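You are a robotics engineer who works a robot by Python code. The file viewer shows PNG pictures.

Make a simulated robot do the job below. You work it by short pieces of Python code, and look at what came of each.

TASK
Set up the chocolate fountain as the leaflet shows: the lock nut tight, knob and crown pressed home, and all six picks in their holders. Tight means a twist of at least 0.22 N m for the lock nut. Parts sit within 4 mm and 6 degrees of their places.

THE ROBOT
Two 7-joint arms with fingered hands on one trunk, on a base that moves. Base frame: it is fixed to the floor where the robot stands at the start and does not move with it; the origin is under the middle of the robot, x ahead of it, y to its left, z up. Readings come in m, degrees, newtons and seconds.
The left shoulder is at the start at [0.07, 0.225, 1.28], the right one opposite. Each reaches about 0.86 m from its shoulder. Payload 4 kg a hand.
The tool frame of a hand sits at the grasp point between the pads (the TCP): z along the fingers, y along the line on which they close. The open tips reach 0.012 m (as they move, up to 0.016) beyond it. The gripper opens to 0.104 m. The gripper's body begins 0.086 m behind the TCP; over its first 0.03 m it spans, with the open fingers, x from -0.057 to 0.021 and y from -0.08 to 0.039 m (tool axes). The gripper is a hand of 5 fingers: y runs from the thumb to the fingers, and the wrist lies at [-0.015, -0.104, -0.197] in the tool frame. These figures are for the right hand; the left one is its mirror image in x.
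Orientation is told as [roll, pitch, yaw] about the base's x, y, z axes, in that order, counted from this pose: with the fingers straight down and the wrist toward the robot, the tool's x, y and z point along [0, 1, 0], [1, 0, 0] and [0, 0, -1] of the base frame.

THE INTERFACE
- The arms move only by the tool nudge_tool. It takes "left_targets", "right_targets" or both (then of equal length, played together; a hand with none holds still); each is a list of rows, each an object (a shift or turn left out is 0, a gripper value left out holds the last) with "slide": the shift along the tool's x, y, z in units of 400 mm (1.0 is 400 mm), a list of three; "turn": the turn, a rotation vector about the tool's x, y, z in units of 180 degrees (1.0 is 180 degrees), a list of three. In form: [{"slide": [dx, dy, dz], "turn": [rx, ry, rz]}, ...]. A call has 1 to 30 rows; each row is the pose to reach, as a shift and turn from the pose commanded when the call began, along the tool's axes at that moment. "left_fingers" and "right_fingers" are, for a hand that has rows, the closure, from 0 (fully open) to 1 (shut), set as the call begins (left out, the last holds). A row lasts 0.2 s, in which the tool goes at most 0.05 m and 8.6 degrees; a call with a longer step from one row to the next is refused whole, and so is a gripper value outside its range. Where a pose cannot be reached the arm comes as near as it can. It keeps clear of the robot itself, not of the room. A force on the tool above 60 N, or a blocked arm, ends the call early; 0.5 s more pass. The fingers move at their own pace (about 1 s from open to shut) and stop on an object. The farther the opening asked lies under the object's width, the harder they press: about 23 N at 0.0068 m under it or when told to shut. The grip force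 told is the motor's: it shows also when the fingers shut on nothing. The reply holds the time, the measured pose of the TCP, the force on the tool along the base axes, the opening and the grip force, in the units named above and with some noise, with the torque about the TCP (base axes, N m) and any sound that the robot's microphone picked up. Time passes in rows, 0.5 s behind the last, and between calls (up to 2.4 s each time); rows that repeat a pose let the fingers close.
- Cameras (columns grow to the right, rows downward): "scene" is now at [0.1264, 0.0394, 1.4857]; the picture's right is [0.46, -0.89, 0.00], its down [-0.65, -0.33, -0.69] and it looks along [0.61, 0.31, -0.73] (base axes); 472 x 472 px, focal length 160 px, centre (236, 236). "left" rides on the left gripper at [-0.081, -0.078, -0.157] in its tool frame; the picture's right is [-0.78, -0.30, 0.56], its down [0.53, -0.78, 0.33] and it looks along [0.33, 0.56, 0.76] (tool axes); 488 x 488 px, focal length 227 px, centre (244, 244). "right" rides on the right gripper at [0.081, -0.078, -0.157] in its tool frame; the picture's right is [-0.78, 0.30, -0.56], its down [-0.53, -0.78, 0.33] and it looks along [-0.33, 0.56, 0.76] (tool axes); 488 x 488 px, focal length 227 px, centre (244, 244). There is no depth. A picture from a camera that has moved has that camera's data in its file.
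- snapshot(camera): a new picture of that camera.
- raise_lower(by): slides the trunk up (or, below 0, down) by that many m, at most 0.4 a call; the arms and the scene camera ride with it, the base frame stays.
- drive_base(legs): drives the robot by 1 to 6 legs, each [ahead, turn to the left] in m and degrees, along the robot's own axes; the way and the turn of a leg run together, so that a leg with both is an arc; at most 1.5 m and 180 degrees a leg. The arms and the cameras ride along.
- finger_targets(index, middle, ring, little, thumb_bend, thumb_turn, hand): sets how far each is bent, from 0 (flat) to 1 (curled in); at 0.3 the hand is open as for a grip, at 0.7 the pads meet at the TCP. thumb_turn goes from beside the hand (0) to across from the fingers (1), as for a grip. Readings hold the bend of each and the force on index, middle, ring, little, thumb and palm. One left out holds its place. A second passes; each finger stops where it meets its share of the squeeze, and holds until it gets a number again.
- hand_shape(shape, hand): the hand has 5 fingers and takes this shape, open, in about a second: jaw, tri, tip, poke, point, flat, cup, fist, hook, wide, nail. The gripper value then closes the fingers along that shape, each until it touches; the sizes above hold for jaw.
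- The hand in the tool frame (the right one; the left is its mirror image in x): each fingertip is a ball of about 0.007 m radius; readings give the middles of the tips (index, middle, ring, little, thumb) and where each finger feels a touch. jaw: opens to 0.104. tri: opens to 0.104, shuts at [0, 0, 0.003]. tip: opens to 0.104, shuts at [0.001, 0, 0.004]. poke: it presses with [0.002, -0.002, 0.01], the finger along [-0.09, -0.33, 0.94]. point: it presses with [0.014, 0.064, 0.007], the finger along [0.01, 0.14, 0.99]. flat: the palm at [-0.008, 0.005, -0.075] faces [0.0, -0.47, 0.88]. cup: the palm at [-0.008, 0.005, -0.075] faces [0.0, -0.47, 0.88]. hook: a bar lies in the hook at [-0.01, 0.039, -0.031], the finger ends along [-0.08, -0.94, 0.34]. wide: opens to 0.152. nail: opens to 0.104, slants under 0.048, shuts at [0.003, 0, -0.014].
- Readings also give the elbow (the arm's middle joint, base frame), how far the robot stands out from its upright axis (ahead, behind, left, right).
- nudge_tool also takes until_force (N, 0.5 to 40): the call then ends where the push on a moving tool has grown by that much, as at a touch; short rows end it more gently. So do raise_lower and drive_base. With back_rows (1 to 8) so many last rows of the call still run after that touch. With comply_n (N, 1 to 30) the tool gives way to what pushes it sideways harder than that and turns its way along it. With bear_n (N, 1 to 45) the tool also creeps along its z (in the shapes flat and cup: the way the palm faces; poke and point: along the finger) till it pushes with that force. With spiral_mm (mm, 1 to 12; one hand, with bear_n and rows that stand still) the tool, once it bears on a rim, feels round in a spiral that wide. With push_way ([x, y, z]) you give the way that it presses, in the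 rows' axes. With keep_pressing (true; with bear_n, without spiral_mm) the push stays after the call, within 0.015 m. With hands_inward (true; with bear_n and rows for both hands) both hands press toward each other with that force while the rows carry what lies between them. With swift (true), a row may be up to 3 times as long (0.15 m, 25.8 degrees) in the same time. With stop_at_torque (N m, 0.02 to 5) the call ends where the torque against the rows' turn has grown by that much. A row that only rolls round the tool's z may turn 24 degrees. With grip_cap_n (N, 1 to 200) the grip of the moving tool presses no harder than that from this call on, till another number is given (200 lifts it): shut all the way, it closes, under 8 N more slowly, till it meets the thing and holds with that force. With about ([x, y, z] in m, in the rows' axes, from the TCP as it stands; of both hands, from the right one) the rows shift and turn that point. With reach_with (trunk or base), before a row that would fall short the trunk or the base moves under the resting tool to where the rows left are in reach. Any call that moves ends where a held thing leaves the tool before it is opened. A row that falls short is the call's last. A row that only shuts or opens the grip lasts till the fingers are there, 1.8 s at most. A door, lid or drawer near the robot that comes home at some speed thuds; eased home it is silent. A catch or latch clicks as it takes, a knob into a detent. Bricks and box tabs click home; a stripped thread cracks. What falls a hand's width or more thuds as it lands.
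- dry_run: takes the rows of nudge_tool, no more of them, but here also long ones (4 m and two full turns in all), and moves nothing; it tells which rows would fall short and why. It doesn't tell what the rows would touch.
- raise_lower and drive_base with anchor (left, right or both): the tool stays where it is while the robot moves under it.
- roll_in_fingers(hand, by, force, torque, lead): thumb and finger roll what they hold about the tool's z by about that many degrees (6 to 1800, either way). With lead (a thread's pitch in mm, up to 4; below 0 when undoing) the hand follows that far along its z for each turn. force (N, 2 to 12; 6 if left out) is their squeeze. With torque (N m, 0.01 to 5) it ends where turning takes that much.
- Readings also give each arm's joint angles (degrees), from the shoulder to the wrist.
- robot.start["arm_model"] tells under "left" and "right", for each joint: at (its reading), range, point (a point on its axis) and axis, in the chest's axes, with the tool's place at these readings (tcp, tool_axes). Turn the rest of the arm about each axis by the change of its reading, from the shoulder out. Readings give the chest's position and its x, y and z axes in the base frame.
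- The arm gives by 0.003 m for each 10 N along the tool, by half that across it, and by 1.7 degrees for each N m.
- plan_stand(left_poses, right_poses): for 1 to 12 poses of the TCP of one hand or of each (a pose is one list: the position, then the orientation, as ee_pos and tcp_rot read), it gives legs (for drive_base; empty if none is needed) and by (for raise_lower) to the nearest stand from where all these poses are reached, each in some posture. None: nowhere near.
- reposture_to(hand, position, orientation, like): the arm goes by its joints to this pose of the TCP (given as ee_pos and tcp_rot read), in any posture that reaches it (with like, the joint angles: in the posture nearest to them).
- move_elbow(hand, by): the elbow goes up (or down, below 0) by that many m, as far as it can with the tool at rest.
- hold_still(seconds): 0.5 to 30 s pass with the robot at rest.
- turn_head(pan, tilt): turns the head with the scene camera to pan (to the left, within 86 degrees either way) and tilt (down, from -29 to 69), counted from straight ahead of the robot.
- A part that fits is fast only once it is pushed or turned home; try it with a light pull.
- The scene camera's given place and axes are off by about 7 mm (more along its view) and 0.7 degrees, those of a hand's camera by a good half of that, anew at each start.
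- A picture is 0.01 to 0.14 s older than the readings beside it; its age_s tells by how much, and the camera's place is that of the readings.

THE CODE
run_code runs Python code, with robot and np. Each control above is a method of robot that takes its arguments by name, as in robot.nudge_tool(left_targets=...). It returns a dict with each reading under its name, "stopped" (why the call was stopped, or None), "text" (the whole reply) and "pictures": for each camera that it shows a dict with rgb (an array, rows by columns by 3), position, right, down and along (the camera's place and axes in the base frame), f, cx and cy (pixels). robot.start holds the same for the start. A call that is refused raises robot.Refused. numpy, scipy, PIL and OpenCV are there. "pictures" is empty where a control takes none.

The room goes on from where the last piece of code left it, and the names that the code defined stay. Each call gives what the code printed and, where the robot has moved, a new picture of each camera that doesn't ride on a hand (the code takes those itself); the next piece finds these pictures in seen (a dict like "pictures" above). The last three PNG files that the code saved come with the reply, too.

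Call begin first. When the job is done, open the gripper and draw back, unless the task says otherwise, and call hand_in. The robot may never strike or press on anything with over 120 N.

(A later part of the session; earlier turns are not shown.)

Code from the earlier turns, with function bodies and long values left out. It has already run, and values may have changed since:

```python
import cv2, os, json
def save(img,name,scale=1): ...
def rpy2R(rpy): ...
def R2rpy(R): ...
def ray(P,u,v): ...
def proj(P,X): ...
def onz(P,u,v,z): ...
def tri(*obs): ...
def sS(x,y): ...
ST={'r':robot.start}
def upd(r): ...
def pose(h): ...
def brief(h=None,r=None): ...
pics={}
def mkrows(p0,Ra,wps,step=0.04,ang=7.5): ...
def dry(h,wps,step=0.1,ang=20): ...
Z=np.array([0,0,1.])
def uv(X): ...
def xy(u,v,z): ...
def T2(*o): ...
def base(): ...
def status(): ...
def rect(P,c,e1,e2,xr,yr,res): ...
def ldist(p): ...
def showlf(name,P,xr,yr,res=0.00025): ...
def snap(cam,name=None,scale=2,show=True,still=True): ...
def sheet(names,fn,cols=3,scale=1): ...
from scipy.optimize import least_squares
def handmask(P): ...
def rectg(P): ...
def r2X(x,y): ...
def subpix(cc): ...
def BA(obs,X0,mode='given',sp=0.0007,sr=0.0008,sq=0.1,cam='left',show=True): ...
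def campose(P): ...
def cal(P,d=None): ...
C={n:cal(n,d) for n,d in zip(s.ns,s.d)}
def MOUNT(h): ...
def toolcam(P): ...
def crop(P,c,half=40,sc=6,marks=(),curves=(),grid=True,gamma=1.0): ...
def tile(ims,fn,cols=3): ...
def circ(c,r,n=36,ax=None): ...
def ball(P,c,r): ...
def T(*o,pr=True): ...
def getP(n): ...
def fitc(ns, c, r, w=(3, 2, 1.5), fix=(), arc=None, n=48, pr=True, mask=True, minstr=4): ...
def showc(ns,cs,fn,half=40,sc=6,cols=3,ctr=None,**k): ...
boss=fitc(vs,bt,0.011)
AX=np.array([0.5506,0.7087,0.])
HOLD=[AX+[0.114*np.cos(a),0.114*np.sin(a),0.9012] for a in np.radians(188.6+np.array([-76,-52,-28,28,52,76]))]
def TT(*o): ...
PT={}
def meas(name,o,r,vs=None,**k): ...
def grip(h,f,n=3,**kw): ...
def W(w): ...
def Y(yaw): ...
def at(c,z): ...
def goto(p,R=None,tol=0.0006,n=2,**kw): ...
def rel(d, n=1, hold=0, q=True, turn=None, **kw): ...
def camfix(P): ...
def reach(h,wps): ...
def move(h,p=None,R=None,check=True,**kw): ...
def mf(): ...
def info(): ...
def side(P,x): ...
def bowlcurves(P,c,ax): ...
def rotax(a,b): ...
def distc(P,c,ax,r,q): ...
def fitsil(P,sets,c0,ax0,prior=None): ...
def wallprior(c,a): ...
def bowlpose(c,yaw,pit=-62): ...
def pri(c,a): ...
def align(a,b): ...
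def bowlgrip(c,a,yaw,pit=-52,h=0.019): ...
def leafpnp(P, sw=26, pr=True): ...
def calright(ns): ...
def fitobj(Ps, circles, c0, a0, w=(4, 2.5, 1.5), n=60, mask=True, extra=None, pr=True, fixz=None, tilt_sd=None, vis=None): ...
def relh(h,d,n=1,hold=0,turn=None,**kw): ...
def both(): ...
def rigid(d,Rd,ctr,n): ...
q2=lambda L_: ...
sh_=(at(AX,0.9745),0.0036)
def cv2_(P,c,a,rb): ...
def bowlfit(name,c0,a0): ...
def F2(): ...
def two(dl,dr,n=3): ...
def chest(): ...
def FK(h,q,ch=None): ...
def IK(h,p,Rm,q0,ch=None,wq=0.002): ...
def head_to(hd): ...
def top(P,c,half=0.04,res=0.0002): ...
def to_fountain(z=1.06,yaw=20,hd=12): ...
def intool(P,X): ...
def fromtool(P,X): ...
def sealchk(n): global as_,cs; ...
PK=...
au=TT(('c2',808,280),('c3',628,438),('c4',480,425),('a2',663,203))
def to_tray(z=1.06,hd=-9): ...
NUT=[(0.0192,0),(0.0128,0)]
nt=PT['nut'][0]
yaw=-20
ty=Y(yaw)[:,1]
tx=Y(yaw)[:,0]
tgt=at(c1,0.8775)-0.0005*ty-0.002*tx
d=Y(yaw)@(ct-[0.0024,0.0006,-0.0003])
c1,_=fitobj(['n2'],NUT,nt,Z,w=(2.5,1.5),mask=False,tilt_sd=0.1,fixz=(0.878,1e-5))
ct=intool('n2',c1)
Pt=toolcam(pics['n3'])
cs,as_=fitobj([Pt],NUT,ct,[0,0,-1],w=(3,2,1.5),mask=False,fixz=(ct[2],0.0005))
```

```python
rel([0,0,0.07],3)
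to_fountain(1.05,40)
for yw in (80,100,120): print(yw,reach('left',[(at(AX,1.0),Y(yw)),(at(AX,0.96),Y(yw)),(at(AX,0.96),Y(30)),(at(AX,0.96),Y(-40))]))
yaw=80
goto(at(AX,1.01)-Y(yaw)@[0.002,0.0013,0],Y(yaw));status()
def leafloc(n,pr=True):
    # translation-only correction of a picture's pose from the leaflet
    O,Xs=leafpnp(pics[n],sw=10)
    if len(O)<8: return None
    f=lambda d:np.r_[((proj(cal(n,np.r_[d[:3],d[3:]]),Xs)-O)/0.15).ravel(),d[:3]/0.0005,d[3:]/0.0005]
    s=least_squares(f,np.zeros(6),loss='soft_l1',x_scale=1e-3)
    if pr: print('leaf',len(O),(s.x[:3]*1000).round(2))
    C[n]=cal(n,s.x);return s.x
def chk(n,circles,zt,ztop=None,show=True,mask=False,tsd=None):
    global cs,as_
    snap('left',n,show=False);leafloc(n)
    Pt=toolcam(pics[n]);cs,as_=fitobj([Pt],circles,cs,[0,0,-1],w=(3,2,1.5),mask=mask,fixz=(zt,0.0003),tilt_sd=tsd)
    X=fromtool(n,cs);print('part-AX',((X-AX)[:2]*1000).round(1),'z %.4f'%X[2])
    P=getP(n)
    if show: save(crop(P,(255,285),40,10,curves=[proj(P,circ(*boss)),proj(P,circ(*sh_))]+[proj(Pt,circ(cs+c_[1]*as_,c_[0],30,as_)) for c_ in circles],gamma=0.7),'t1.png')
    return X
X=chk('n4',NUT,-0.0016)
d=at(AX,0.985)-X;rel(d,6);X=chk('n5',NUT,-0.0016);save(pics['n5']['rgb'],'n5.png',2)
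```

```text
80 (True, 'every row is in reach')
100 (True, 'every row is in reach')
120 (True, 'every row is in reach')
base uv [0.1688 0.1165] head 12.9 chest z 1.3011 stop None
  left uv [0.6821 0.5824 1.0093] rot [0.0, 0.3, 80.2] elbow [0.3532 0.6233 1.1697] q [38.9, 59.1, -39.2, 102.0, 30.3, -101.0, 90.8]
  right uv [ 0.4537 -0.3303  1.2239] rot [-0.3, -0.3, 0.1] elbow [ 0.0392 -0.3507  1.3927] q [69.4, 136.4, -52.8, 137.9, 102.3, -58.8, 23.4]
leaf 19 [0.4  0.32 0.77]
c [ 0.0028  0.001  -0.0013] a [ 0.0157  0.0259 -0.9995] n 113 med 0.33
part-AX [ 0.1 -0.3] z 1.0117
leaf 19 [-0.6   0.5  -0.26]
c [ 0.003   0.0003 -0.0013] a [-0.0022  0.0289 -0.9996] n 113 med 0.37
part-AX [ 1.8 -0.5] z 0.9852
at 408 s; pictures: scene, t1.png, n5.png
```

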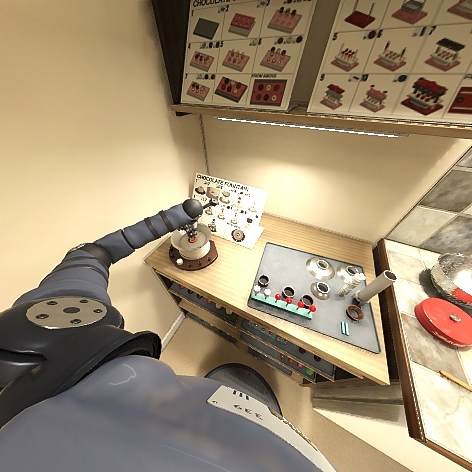

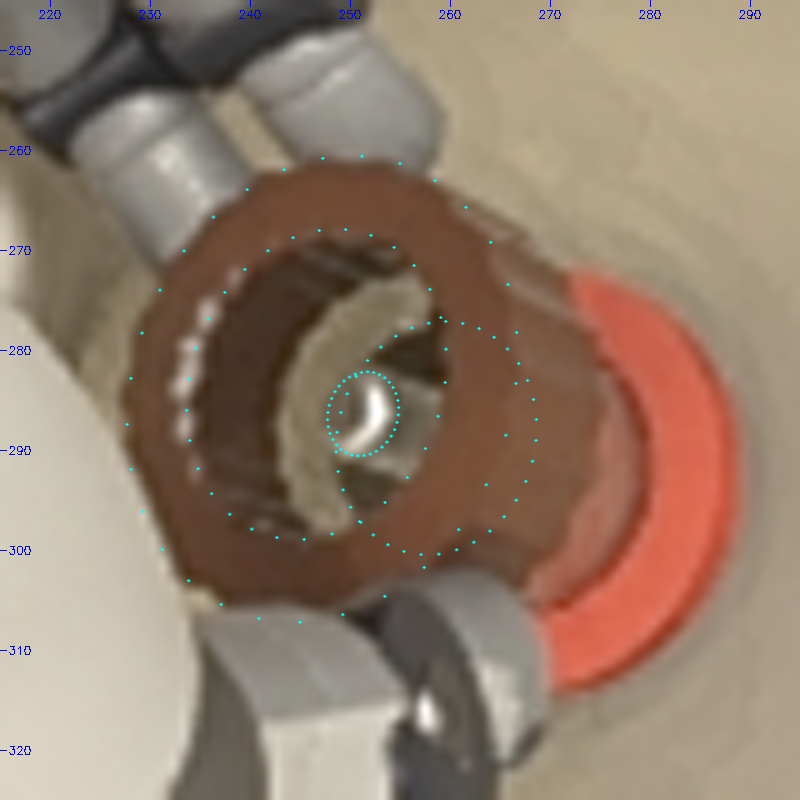

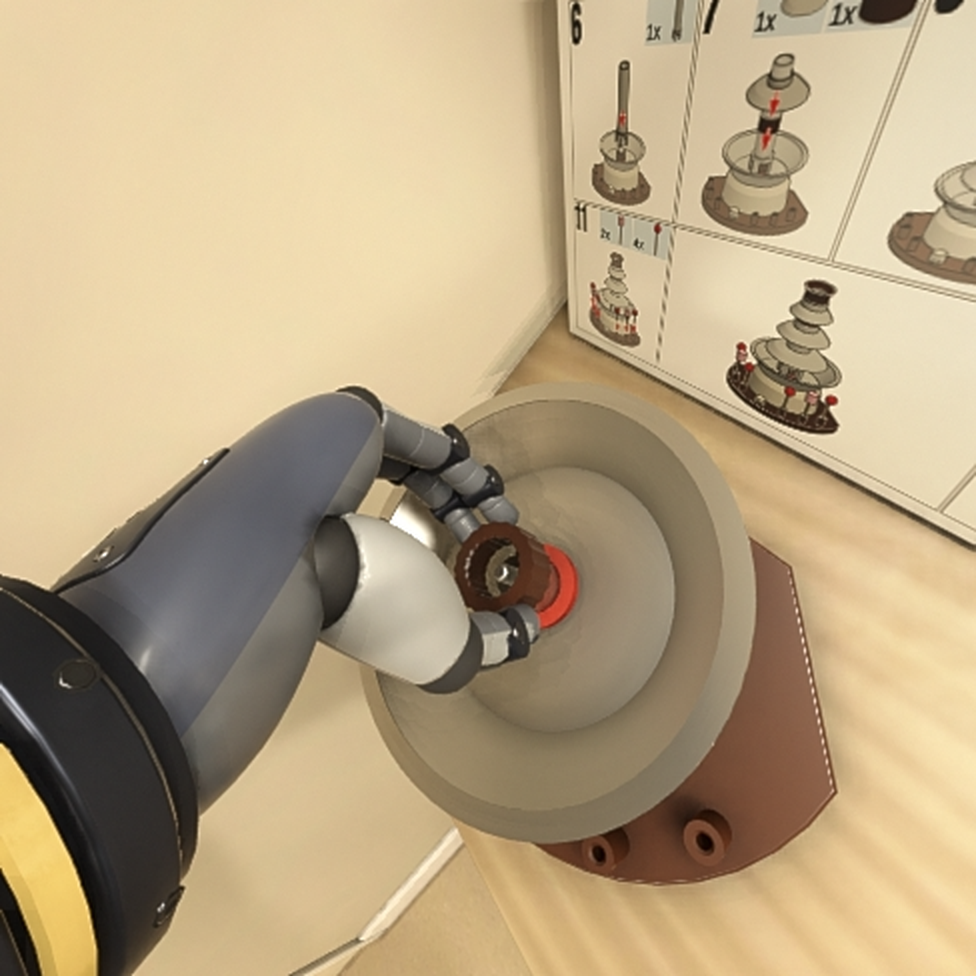

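```python
rel(at(AX,0.979)-X,3);X=chk('n6',NUT,-0.0016,show=False)
d=at(AX,0.977)-X
if np.linalg.norm(d[:2])>0.0007: rel(d,2);X=chk('n6',NUT,-0.0016,show=False)
rel([0,0,-0.02],20,until_force=2.5);info();X=chk('n7',NUT,-0.0016);info()
```

```text
leaf 18 [-0.43  0.47 -0.04]
c [ 0.0025 -0.0003 -0.0015] a [ 0.0401  0.0246 -0.9989] n 106 med 0.25
part-AX [ 0.2 -1. ] z 0.9785
leaf 18 [-0.2   0.23 -0.4 ]
c [ 0.0025 -0.0003 -0.0015] a [ 0.0437  0.0301 -0.9986] n 104 med 0.33
part-AX [-0.6  0.4] z 0.9773
["stopped in row 16 (left hand): the force on the tool changed by as much as was asked; the commanded pose now lies on the row's line, as far along as the tool got"]
left t 414.6 p [0.5531, 0.709, 0.9615] rot [0.0, 0.4, 80.2] F [2.6, 2.3, 0.7] T [0.0, -0.03, 0.0] w 0.0285 g 20.7 ff [11.6, 11.1, 0.0, 0.0, 18.2, 0.0] stop stopped in row 16 (left hand): the force on the tool changed by as much as was asked; the commanded pose now lies on the row's line, as far along as the tool got
   touch [[-0.0062, 0.0183, 0.003], [0.0071, 0.0171, 0.0036], None, None, [-0.0004, -0.0188, 0.0037]] meanF None
leaf 16 [-0.63  0.16  0.13]
c [ 0.0021  0.0003 -0.0014] a [ 0.0213  0.0083 -0.9997] n 102 med 0.35
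part-AX [-0.2  1. ] z 0.9629
[]
left t 415.1 p [0.5531, 0.709, 0.9615] rot [0.0, 0.4, 80.2] F [1.6, 2.3, 1.4] T [0.03, 0.0, 0.05] w 0.0285 g 20.4 ff [11.8, 11.1, 0.0, 0.1, 18.3, 0.2] stop None
   touch [[-0.0059, 0.0178, 0.0044], [0.0068, 0.017, 0.0042], None, None, [-0.0007, -0.0188, 0.0037]] meanF [2.01, 1.9, 0.38]
at 415 s; pictures: scene, t1.png
```

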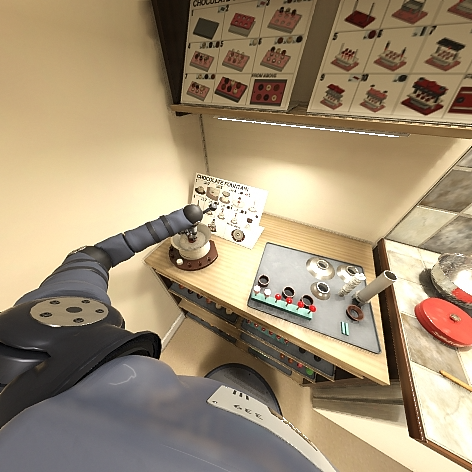

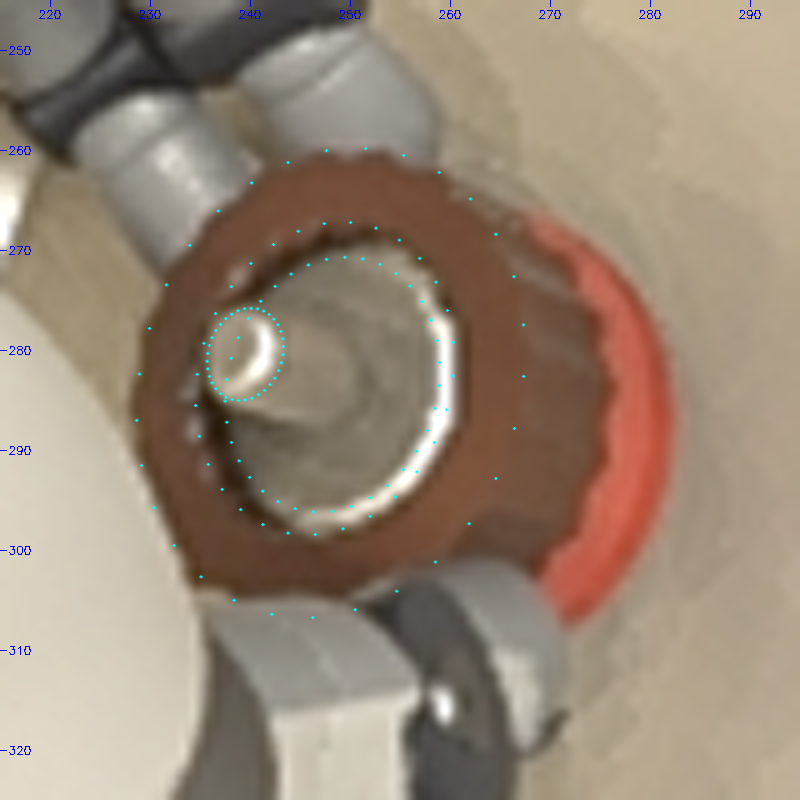

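```python
rel([0.0008,0.0008,0],1);print(mf())
r=upd(robot.nudge_tool(left_targets=[{}]*10,bear_n=4));info()
X=chk('n8',NUT,-0.0016);info()
```

```text
[ 1.52 -0.7   0.17]
[]
left t 418.1 p [0.5532, 0.7092, 0.9612] rot [-0.2, 0.2, 80.1] F [1.2, -2.5, 3.7] T [-0.02, -0.08, 0.06] w 0.0285 g 19.6 ff [10.9, 10.4, 0.0, 0.0, 20.1, 0.0] stop None
   touch [[-0.0058, 0.0168, 0.0033], [0.0071, 0.0169, 0.0035], None, None, [0.0001, -0.0204, 0.0033]] meanF [1.73, -1.71, 3.42]
leaf 16 [-0.59  0.2   0.14]
c [ 0.0023  0.0002 -0.0014] a [ 0.0191  0.0061 -0.9998] n 103 med 0.33
part-AX [-0.2  1.1] z 0.9626
[]
left t 418.6 p [0.5532, 0.7092, 0.9612] rot [-0.2, 0.2, 80.1] F [2.0, -2.2, 2.9] T [-0.02, 0.01, 0.04] w 0.0285 g 19.7 ff [10.9, 10.5, 0.0, 0.0, 20.0, 0.0] stop None
   touch [[-0.0067, 0.0165, 0.0031], [0.0074, 0.0174, 0.0028], None, None, [0.0006, -0.0194, 0.0031]] meanF [1.57, -2.02, 3.73]
at 419 s; pictures: scene, t1.png
```

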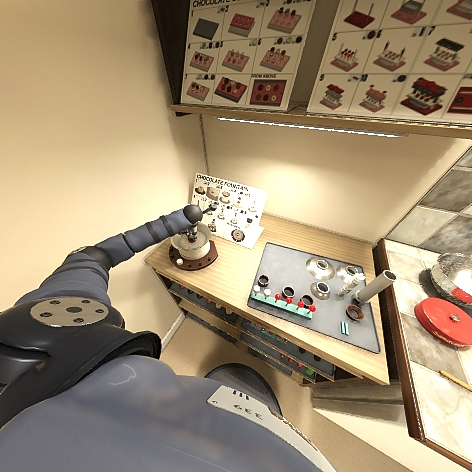

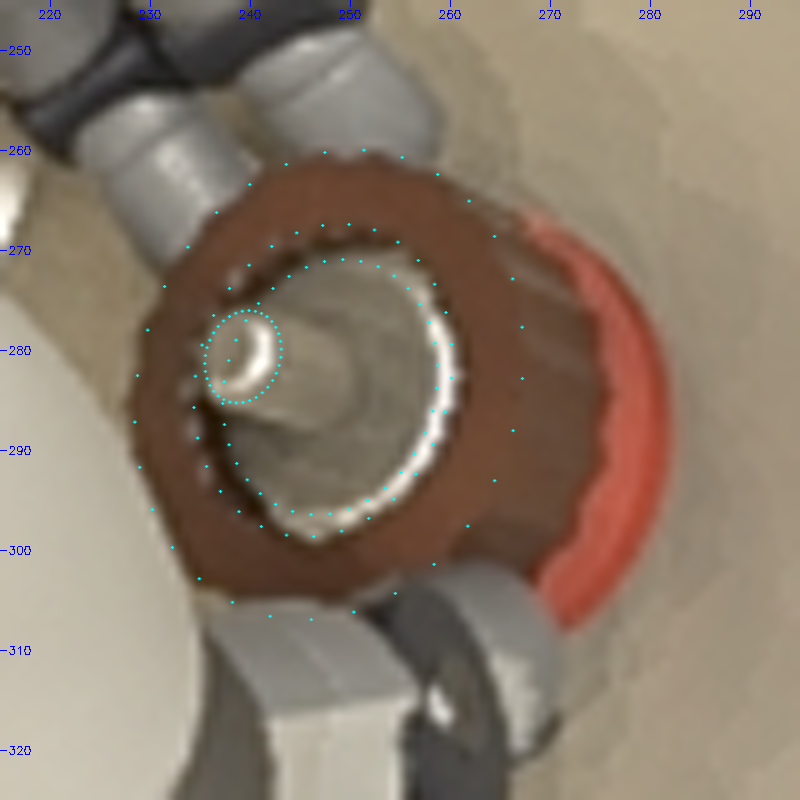

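```python
def twist(deg,per=8,about=(0.0012,0.0005,0),**kw):
    n=max(1,int(np.ceil(abs(deg)/per)))
    rows=[{'turn':[0,0,deg*i/n/180]} for i in range(1,n+1)]
    return upd(robot.nudge_tool(left_targets=rows,about=list(about),**kw))
r=twist(48,6,bear_n=3,stop_at_torque=0.15);info();print(mf())
r=twist(48,6,bear_n=3,stop_at_torque=0.15);info();print(mf());status()
X=chk('n9',NUT,-0.0016)
```

```text
[]
left t 420.6 p [0.5522, 0.708, 0.962] rot [-0.1, -0.1, 32.2] F [4.2, -1.2, 2.1] T [0.01, -0.02, 0.02] w 0.0285 g 20.6 ff [12.5, 11.3, 0.0, 0.1, 18.1, 0.0] stop None
   touch [[-0.0075, 0.0177, 0.0034], [0.0067, 0.0179, 0.0039], None, None, [0.0, -0.0187, 0.0028]] meanF None
[ 4.11 -1.5   3.3 ]
[]
left t 423.2 p [0.5515, 0.7075, 0.9612] rot [0.0, -0.4, -15.8] F [1.6, -2.8, 2.5] T [-0.02, 0.0, 0.05] w 0.0285 g 20.0 ff [12.8, 11.6, 0.1, 0.1, 18.8, 0.1] stop None
   touch [[-0.0072, 0.0186, 0.0031], [0.0065, 0.0176, 0.0043], None, None, [0.0002, -0.0167, 0.0021]] meanF None
[ 1.99 -2.6   3.32]
base uv [0.1688 0.1165] head 12.9 chest z 1.3004 stop None
  left uv [0.6815 0.5833 0.9612] rot [0.0, -0.4, -15.9] elbow [0.2871 0.6583 1.2189] q [29.3, 73.9, -40.2, 86.7, 94.8, -45.8, -30.5]
  right uv [ 0.4542 -0.3305  1.2231] rot [-0.3, -0.3, 0.1] elbow [ 0.0411 -0.3517  1.3921] q [69.4, 136.4, -52.8, 137.9, 102.3, -58.8, 23.4]
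leaf 58 [-1.22  0.28 -0.39]
c [ 0.0019  0.0014 -0.0015] a [ 0.0028  0.0279 -0.9996] n 94 med 0.23
part-AX [1.3 0.4] z 0.9621
at 424 s; pictures: scene, t1.png
```

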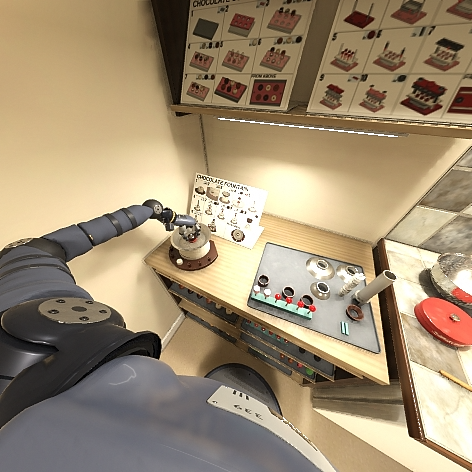

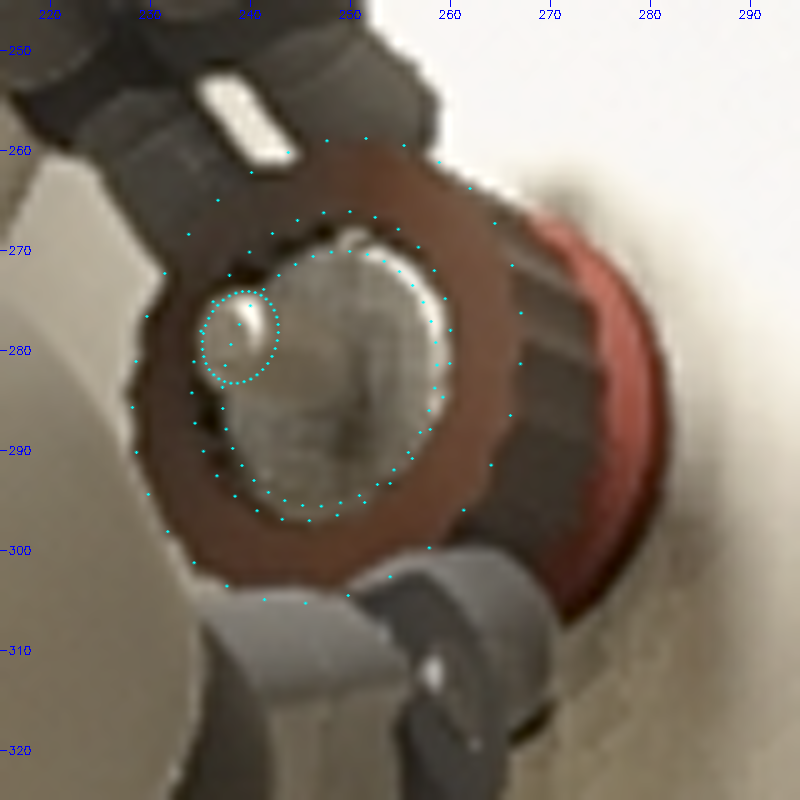

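```python
def nutz(n):
    snap('left',n,show=False);leafloc(n,pr=False)
    c,_=fitc([n],at(AX,NZ[0]),0.0192,fix=(0,1,3),mask=False,w=(2,1.5),pr=False)
    c2,_=fitc([n],at(AX,NZ[0]),0.0128,fix=(0,1,3),mask=False,w=(2,1.5),pr=False,arc='far')
    return c[2],c2[2]
NZ=[0.962];turned=[96]
def stroke(deg=120,y0=95,tq=0.15,cap=20,nm='ns'):
    grip('left',W(0.047),2)
    z=NZ[0]-0.0015
    move('left',at(AX,z+0.001)-Y(y0)@[0.002,0.001,0],Y(y0),q=True)
    a,b=nutz(nm);NZ[0]=a
    d=Y(y0)@(intool(nm,at(AX,a))-[0.0021,0.0008,-0.0012]);rel(d,1)
    grip('left',1.0,5,grip_cap_n=cap);f0=mf()
    y=ST['r']['left_tcp_rot'][2]
    r=twist(deg,6,bear_n=2.5,stop_at_torque=tq)
    turned[0]+=y-r['left_tcp_rot'][2]
    print('nut z before %.4f %.4f'%(a,b),'corr',(d*1000).round(1),'F0',f0,'turned',turned[0]);info()
    return r
for i in range(3):
    r=stroke()
    if r['stopped']: break
```

```text
nut z before 0.9638 0.9589 corr [ 1.7 -1.3  2.9] F0 [-2.44 -0.9   0.06] turned 215.9
[]
left t 438.9 p [0.5512, 0.7068, 0.9605] rot [0.0, 0.1, -24.9] F [0.9, 1.1, 2.4] T [0.02, 0.01, 0.03] w 0.0292 g 20.4 ff [9.1, 11.9, 0.0, 0.0, 19.9, 0.1] stop None
   touch [[-0.0069, 0.0166, 0.0033], [0.0066, 0.0177, 0.0034], None, None, [-0.0001, -0.0188, 0.0033]] meanF None
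nut z before 0.9633 0.9623 corr [ 0.6 -0.5 -1.1] F0 [ 0.82  1.43 -0.01] turned 335.8
[]
left t 452.9 p [0.5512, 0.7064, 0.9619] rot [0.0, 0.0, -24.9] F [-0.1, -0.4, 2.3] T [-0.01, -0.05, 0.02] w 0.0289 g 19.6 ff [8.9, 10.7, 0.1, 0.1, 19.2, 0.0] stop None
   touch [[-0.0071, 0.0168, 0.0032], [0.0084, 0.0188, 0.0046], None, None, [0.0011, -0.0192, 0.0029]] meanF None
nut z before 0.9628 0.9618 corr [-0.2 -1.4 -0.5] F0 [ 0.27  1.4  -0.01] turned 455.9
[]
left t 466.5 p [0.5496, 0.7071, 0.9611] rot [0.0, -0.1, -25.1] F [1.3, -0.6, 2.0] T [-0.04, -0.03, 0.05] w 0.0273 g 19.7 ff [10.0, 11.6, 0.0, 0.1, 19.5, 0.1] stop None
   touch [[-0.0069, 0.0167, 0.0041], [0.0076, 0.0192, 0.0041], None, None, [0.0002, -0.0177, 0.0038]] meanF None
at 467 s; pictures: scene
```

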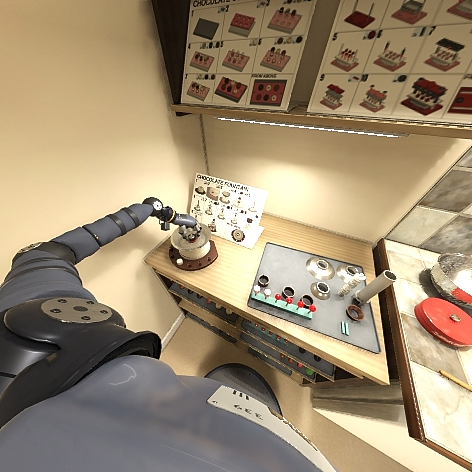

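```python
for i in range(5):
    r=stroke()
    if r['stopped']: break
P=getP('ns');save(crop(P,(255,285),40,10,curves=[proj(P,circ(*boss)),proj(P,circ(at(AX,NZ[0]),0.0192))],gamma=0.7),'t1.png')
```

```text
nut z before 0.9619 0.9613 corr [-1.2 -0.3 -1.2] F0 [-0.29  0.3   0.1 ] turned 575.9
[]
left t 479.9 p [0.5503, 0.7076, 0.9595] rot [0.4, -0.3, -25.0] F [3.8, -1.4, 3.0] T [0.01, -0.02, 0.01] w 0.0306 g 19.7 ff [8.1, 11.2, 0.0, 0.1, 16.8, 0.1] stop None
   touch [[-0.0083, 0.017, 0.0048], [0.0075, 0.0179, 0.0036], None, None, [-0.001, -0.019, 0.0029]] meanF None
nut z before 0.9610 0.9623 corr [-1.2 -0.  -1. ] F0 [-0.06  0.19  0.13] turned 695.8
[]
left t 493.2 p [0.5496, 0.7073, 0.9588] rot [0.0, -0.2, -25.1] F [1.2, 0.7, 3.1] T [0.02, 0.0, 0.04] w 0.0293 g 20.0 ff [8.7, 11.1, 0.0, 0.1, 19.1, 0.0] stop None
   touch [[-0.0067, 0.0168, 0.0043], [0.0075, 0.0192, 0.0037], None, None, [0.0015, -0.0186, 0.0032]] meanF None
nut z before 0.9601 0.9582 corr [ 0.2 -0.5 -1.6] F0 [-0.35  1.21 -0.18] turned 815.5
[]
left t 506.7 p [0.5504, 0.7071, 0.959] rot [0.3, 0.1, -25.1] F [1.8, 2.3, 1.8] T [0.0, -0.05, 0.03] w 0.0285 g 19.8 ff [9.2, 12.0, 0.0, 0.0, 19.5, 0.1] stop None
   touch [[-0.0068, 0.0169, 0.0039], [0.0081, 0.0178, 0.0049], None, None, [0.0014, -0.019, 0.0028]] meanF None
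nut z before 0.9601 0.9586 corr [-0.1 -0.9 -1. ] F0 [0.11 0.35 0.1 ] turned 935.4
[]
left t 520.5 p [0.5504, 0.7087, 0.9576] rot [-0.1, -0.2, -25.1] F [2.2, -1.7, 2.2] T [0.0, -0.13, 0.03] w 0.028 g 19.9 ff [9.8, 12.2, 0.1, 0.0, 19.5, 0.0] stop None
   touch [[-0.0065, 0.0167, 0.0034], [0.008, 0.0184, 0.0044], None, None, [0.0012, -0.019, 0.0027]] meanF None
nut z before 0.9589 0.9579 corr [-0.8  0.7 -1.1] F0 [0.33 1.15 0.01] turned 1055.2
[]
left t 533.9 p [0.5504, 0.7073, 0.9584] rot [0.3, -0.5, -24.9] F [3.0, 1.2, 3.0] T [0.0, -0.05, 0.04] w 0.0269 g 20.1 ff [9.6, 11.5, 0.1, 0.0, 18.3, 0.1] stop None
   touch [[-0.0068, 0.0168, 0.0042], [0.0076, 0.0175, 0.0035], None, None, [0.0011, -0.0185, 0.0032]] meanF None
at 534 s; pictures: scene, t1.png
```

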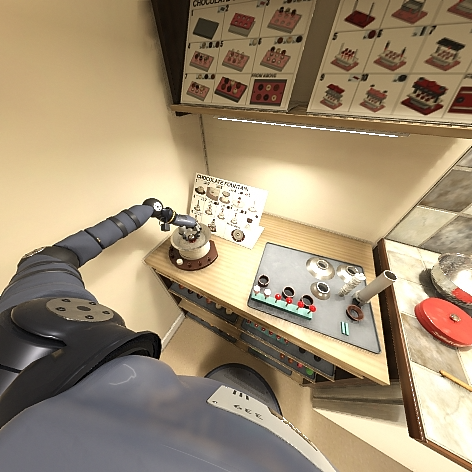

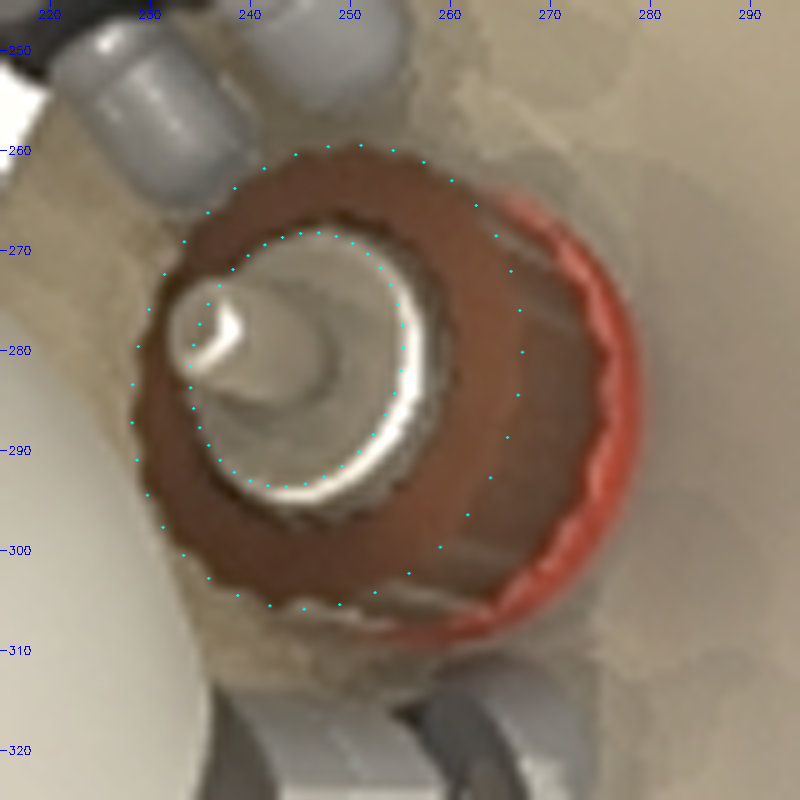

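```python
def stroke(deg=120,y0=95,tq=0.12,cap=22,nm='ns',per=4):
    grip('left',W(0.047),2)
    z=NZ[0]-0.002
    move('left',at(AX,z+0.001)-Y(y0)@[0.002,0.001,0],Y(y0),q=True)
    a,b=nutz(nm);NZ[0]=a
    d=Y(y0)@(intool(nm,at(AX,a))-[0.0021,0.0008,-0.002]);rel(d,1)
    grip('left',1.0,5,grip_cap_n=cap);f0=mf()
    y=ST['r']['left_tcp_rot'][2]
    r=twist(deg,per,bear_n=2.5,stop_at_torque=tq)
    turned[0]+=y-r['left_tcp_rot'][2]
    print('nut z before %.4f %.4f'%(a,b),'corr',(d*1000).round(1),'F0',f0,'turned',turned[0]);info()
    return r
for i in range(4):
    r=stroke()
    if r['stopped']: break
```

```text
nut z before 0.9586 0.9584 corr [-1.   0.1 -1.5] F0 [ 0.95  0.69 -0.25] turned 1065.7
['stopped in row 4 (left hand): the torque grew by the amount asked; the commanded pose is now the measured one']
left t 544.8 p [0.5535, 0.7081, 0.9554] rot [0.3, -0.2, 84.3] F [3.0, -0.4, 1.4] T [0.06, 0.01, 0.06] w 0.0249 g 22.0 ff [9.0, 10.8, 0.0, 0.0, 18.2, 0.1] stop stopped in row 4 (left hand): the torque grew by the amount asked; the commanded pose is now the measured one
   touch [[-0.0097, 0.0158, 0.0031], [0.0062, 0.0183, 0.0102], None, None, [-0.0005, -0.019, 0.002]] meanF None
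at 545 s; pictures: scene
```

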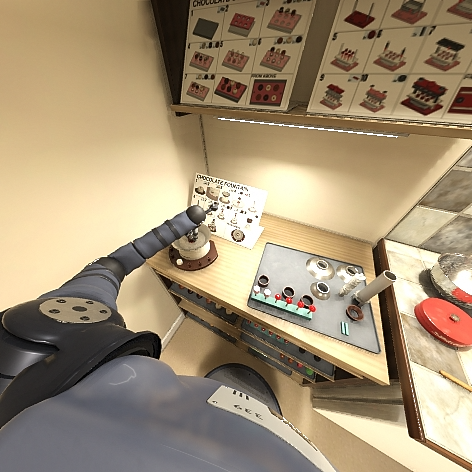

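```python
def mt(n=5):
    T_=[];F_=[]
    for i in range(n):
        r=upd(robot.hold_still(seconds=0.5));T_.append(r['left_ft_torque']);F_.append(r['left_mean force'])
    return np.mean(T_,0),np.mean(F_,0)
snap('left','n10',show=False);P=getP('n10');save(crop(P,(255,285),40,10,gamma=0.7),'t1.png')
print(mt())
for i in range(6):
    r=twist(4,2);t,f=mt(3);print(r['left_tcp_rot'],t,f,ST['r']['left_touch'],[x for x in r['text'].split('\n') if 'heard' in x])
    if t[2]>0.2: break
snap('left','n11',show=False);P=getP('n11');save(crop(P,(255,285),40,10,gamma=0.7),'t2.png')
```

```text
(array([ 0.098, -0.01 ,  0.038]), array([2.756, 0.656, 1.72 ]))
[0.6, -0.3, 80.2] [ 0.1  -0.01  0.14] [2.0567 1.63   2.4233] [[-0.0097, 0.0151, 0.0047], [0.0046, 0.0179, 0.011], None, None, [-0.0022, -0.0189, 0.0015]] []
[0.7, -0.3, 76.3] [ 0.12   -0.0233  0.1767] [3.5133 1.3767 2.3167] [[-0.0095, 0.0158, 0.0044], [0.0053, 0.0178, 0.0111], None, None, [-0.0013, -0.0187, 0.0026]] []
[0.6, -0.2, 72.7] [0.1467 0.0133 0.18  ] [2.73 1.05 1.9 ] [[-0.0082, 0.0144, 0.0039], [0.0057, 0.018, 0.0111], None, None, [-0.0007, -0.0189, 0.0024]] []
[0.7, -0.1, 68.2] [0.0967 0.0167 0.2533] [ 4.68   -1.0233  0.7833] [[-0.0077, 0.0161, 0.0028], [0.0048, 0.0174, 0.0111], None, None, [-0.0024, -0.0188, 0.0024]] []
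at 557 s; pictures: scene, t1.png, t2.png
```

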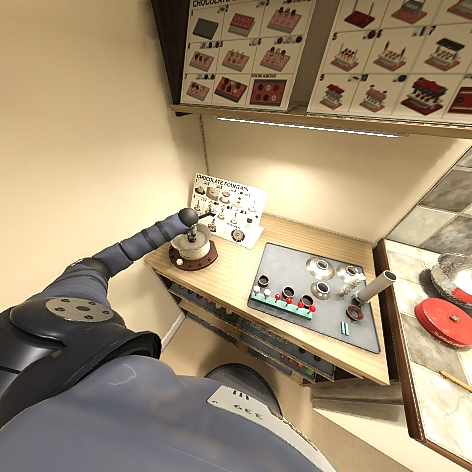

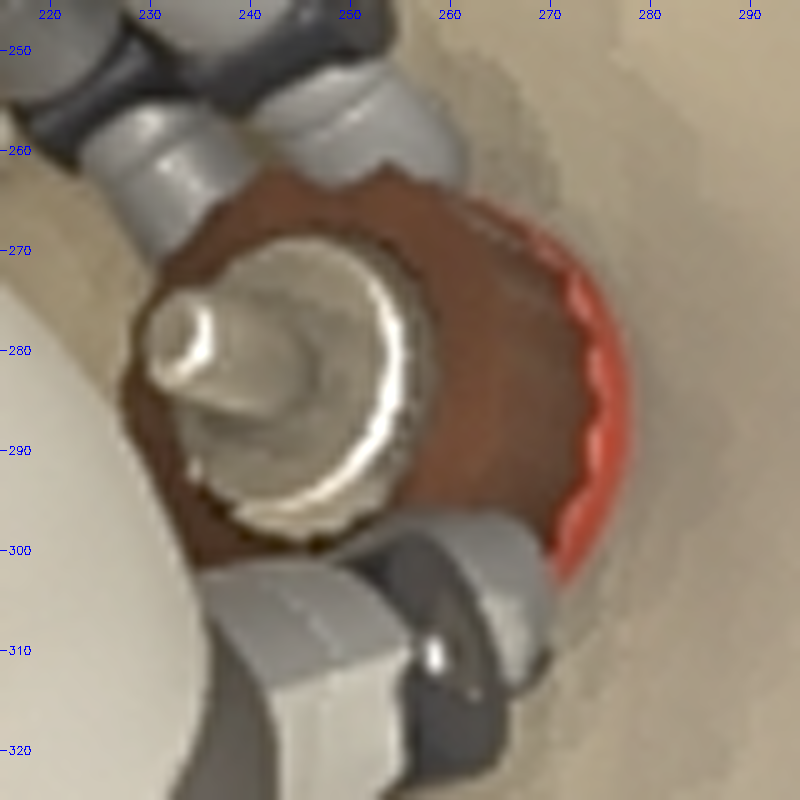

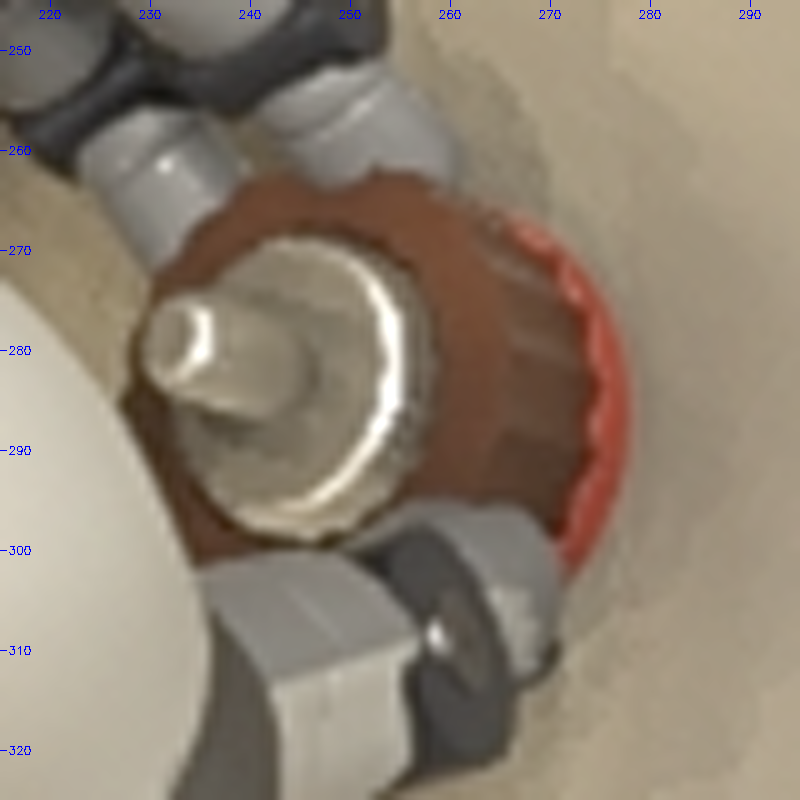

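```python
twist(-5,2.5);grip('left',W(0.047),2)
y0=75
move('left',at(AX,0.9585)-Y(y0)@[0.002,0.001,0],Y(y0),q=True)
a,b=nutz('ns');print(a,b)
d=Y(y0)@(intool('ns',at(AX,0.958))-[0.0021,0.0008,0.0002]);rel(d,1);print(d)
t0,f0=mt(4);print('free',t0,f0)
grip('left',1.0,6,grip_cap_n=22);t,f=mt(3);print(t,f);info()
for i in range(14):
    r=twist(3,1.5);t,f=mt(4);print(r['left_tcp_rot'][2],t,f,[None if x is None else x[2] for x in ST['r']['left_touch']],[x for x in r['text'].split('\n') if 'heard' in x])
    if t[2]>0.275: break
```

```text
0.9584567803836184 0.9577366596886406
[ 0.0043 -0.0042  0.0014]
free [-0.005 -0.015  0.01 ] [-0.13    0.0775  0.1075]
[-0.0067 -0.01    0.0467] [ 1.2     1.51   -0.0267]
[]
left t 569.0 p [0.5533, 0.7073, 0.9585] rot [-0.1, -0.1, 75.2] F [1.4, 2.3, 1.1] T [-0.01, -0.01, 0.08] w 0.0285 g 22.2 ff [11.5, 10.7, 0.0, 0.1, 20.3, 0.1] stop None
   touch [[-0.0078, 0.0173, 0.0041], [0.0078, 0.0187, 0.0035], None, None, [0.0001, -0.0193, 0.0028]] meanF [0.97, 1.49, 0.19]
72.5 [-0.025  0.005  0.18 ] [-0.68  0.02  0.13] [0.004, 0.0041, None, None, 0.0028] []
69.7 [0.0125 0.0175 0.2325] [0.4475 0.15   0.395 ] [0.0046, 0.0043, None, None, 0.003] []
66.7 [0.0225 0.0075 0.25  ] [ 0.1325 -0.5175  0.23  ] [0.0032, 0.004, None, None, 0.0032] []
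64.0 [ 0.02   -0.0325  0.2675] [2.08   1.1825 0.53  ] [0.0044, 0.0045, None, None, 0.0028] []
60.8 [0.015 0.005 0.31 ] [-0.35  -0.24   0.075] [0.0048, 0.0031, None, None, 0.0028] []
at 583 s; pictures: scene
```

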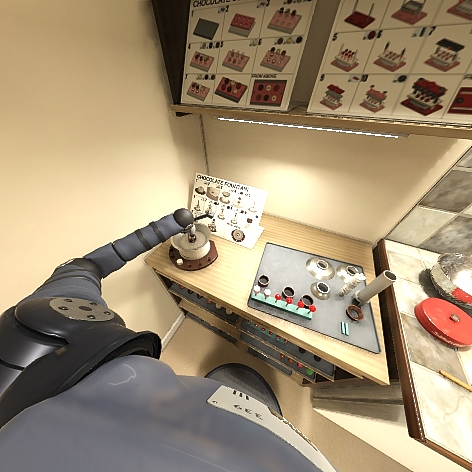

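```python
print(mt(8))
twist(-4,2);grip('left',W(0.048),2);info()
rel([0,0,0.08],6);move('left',xy(0.65,0.62,1.05),Y(30),q=True)
snap('left','n12');leafloc('n12')
for i in (3,4,5):
    c,_=fitc(['n12'],HOLD[i],0.0032,fix=(2,3),w=(3,2,1.2),n=16,pr=False);print((c-HOLD[i])*1000)
print(nutz('ns'))
```

```text
(array([0.0238, 0.005 , 0.2975]), array([ 0.0462, -0.6538,  0.15  ]))
[]
left t 589.3 p [0.5523, 0.7081, 0.9578] rot [-0.1, -0.2, 64.4] F [0.2, -0.4, -0.2] T [0.01, -0.01, -0.01] w 0.0479 g 0.0 ff [0.1, 0.1, 0.0, 0.1, 0.1, 0.0] stop None
   touch None meanF [0.77, -0.09, 0.13]
leaf 66 [ 0.4  -0.35 -0.32]
[-0.093  -0.5092  0.    ]
[-0.2892 -1.0682  0.    ]
[0.0743 0.7407 0.    ]
(np.float64(0.9579127042184583), np.float64(0.9564163227109881))
at 593 s; pictures: scene, n12.png
```

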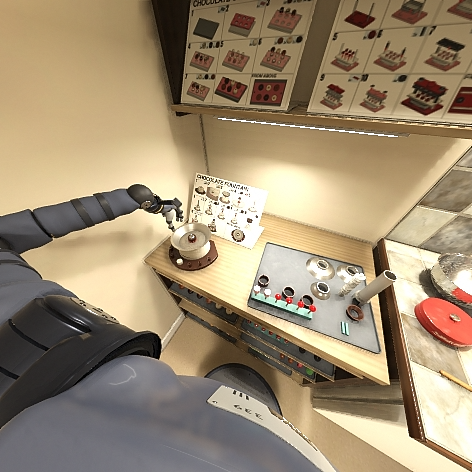

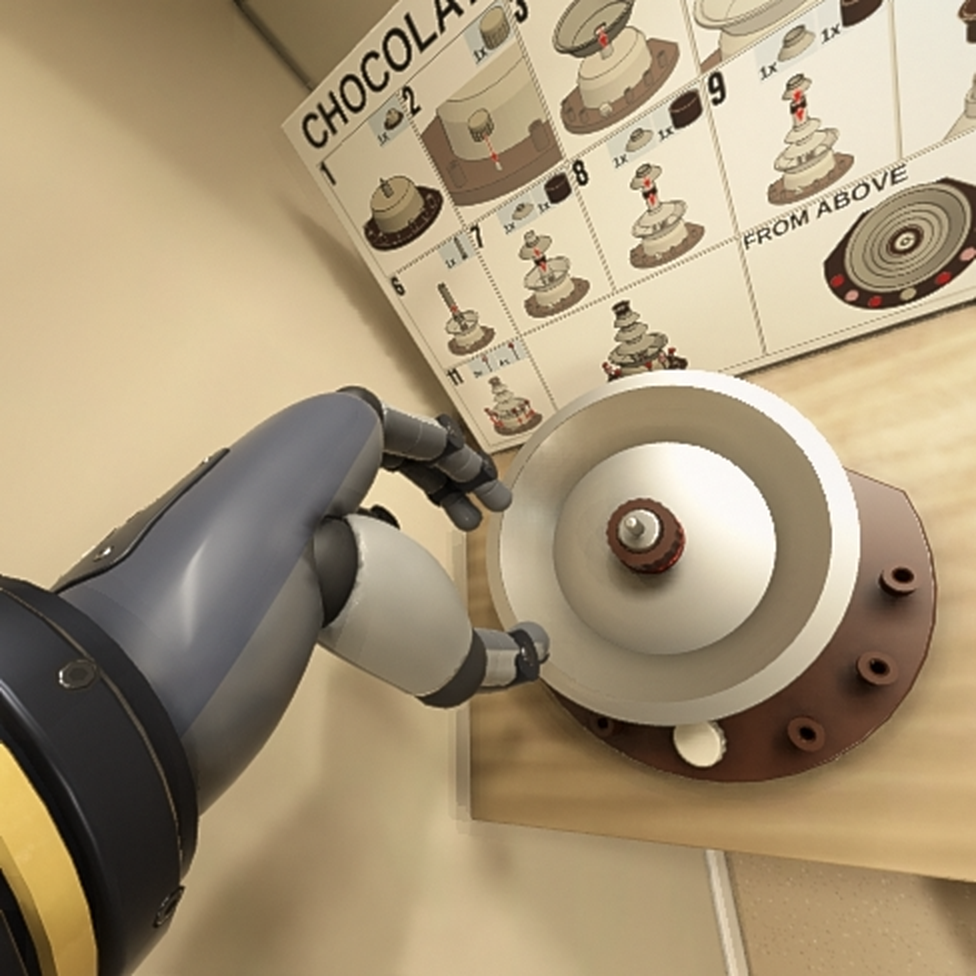

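```python
def sidev(n,c,z0,z1,hw_=0.03,res=0.0002,gamma=1):
    P=getP(n);d=(np.array(c)-P['position']);d[2]=0;d/=np.linalg.norm(d);e=np.cross(d,Z)
    im=rect(P,at(c,0),e,Z,(-hw_,hw_),(z0,z1),res).copy()
    if gamma!=1: im=(255*(im/255.)**gamma).astype(np.uint8)
    for z in np.arange(np.ceil(z0*100)/100,z1,0.01):
        k=int(round((z1-z)/res));cv2.line(im,(0,k),(8,k),(0,255,0),1);cv2.putText(im,'%.2f'%z,(10,k+4),0,0.35,(0,0,255),1)
    for x in np.arange(-hw_,hw_,0.01):
        k=int(round((x+hw_)/res));cv2.line(im,(k,0),(k,8),(0,255,0),1)
    k=int(round(hw_/res));im[::6,k]=(0,0,255)
    return im
au=np.array([0.753,0.048,1.02]);tb=PT['tube'][0]
tile([sidev(n,au,0.85,1.06) for n in ('n1','n0','w2','w0','c2','k4')],'t1.png',6)
tile([sidev(n,tb,0.85,1.06,0.04) for n in ('n1','n0','w2','c2')],'t2.png',4)
```

```text
at 593 s; pictures: t1.png, t2.png
```

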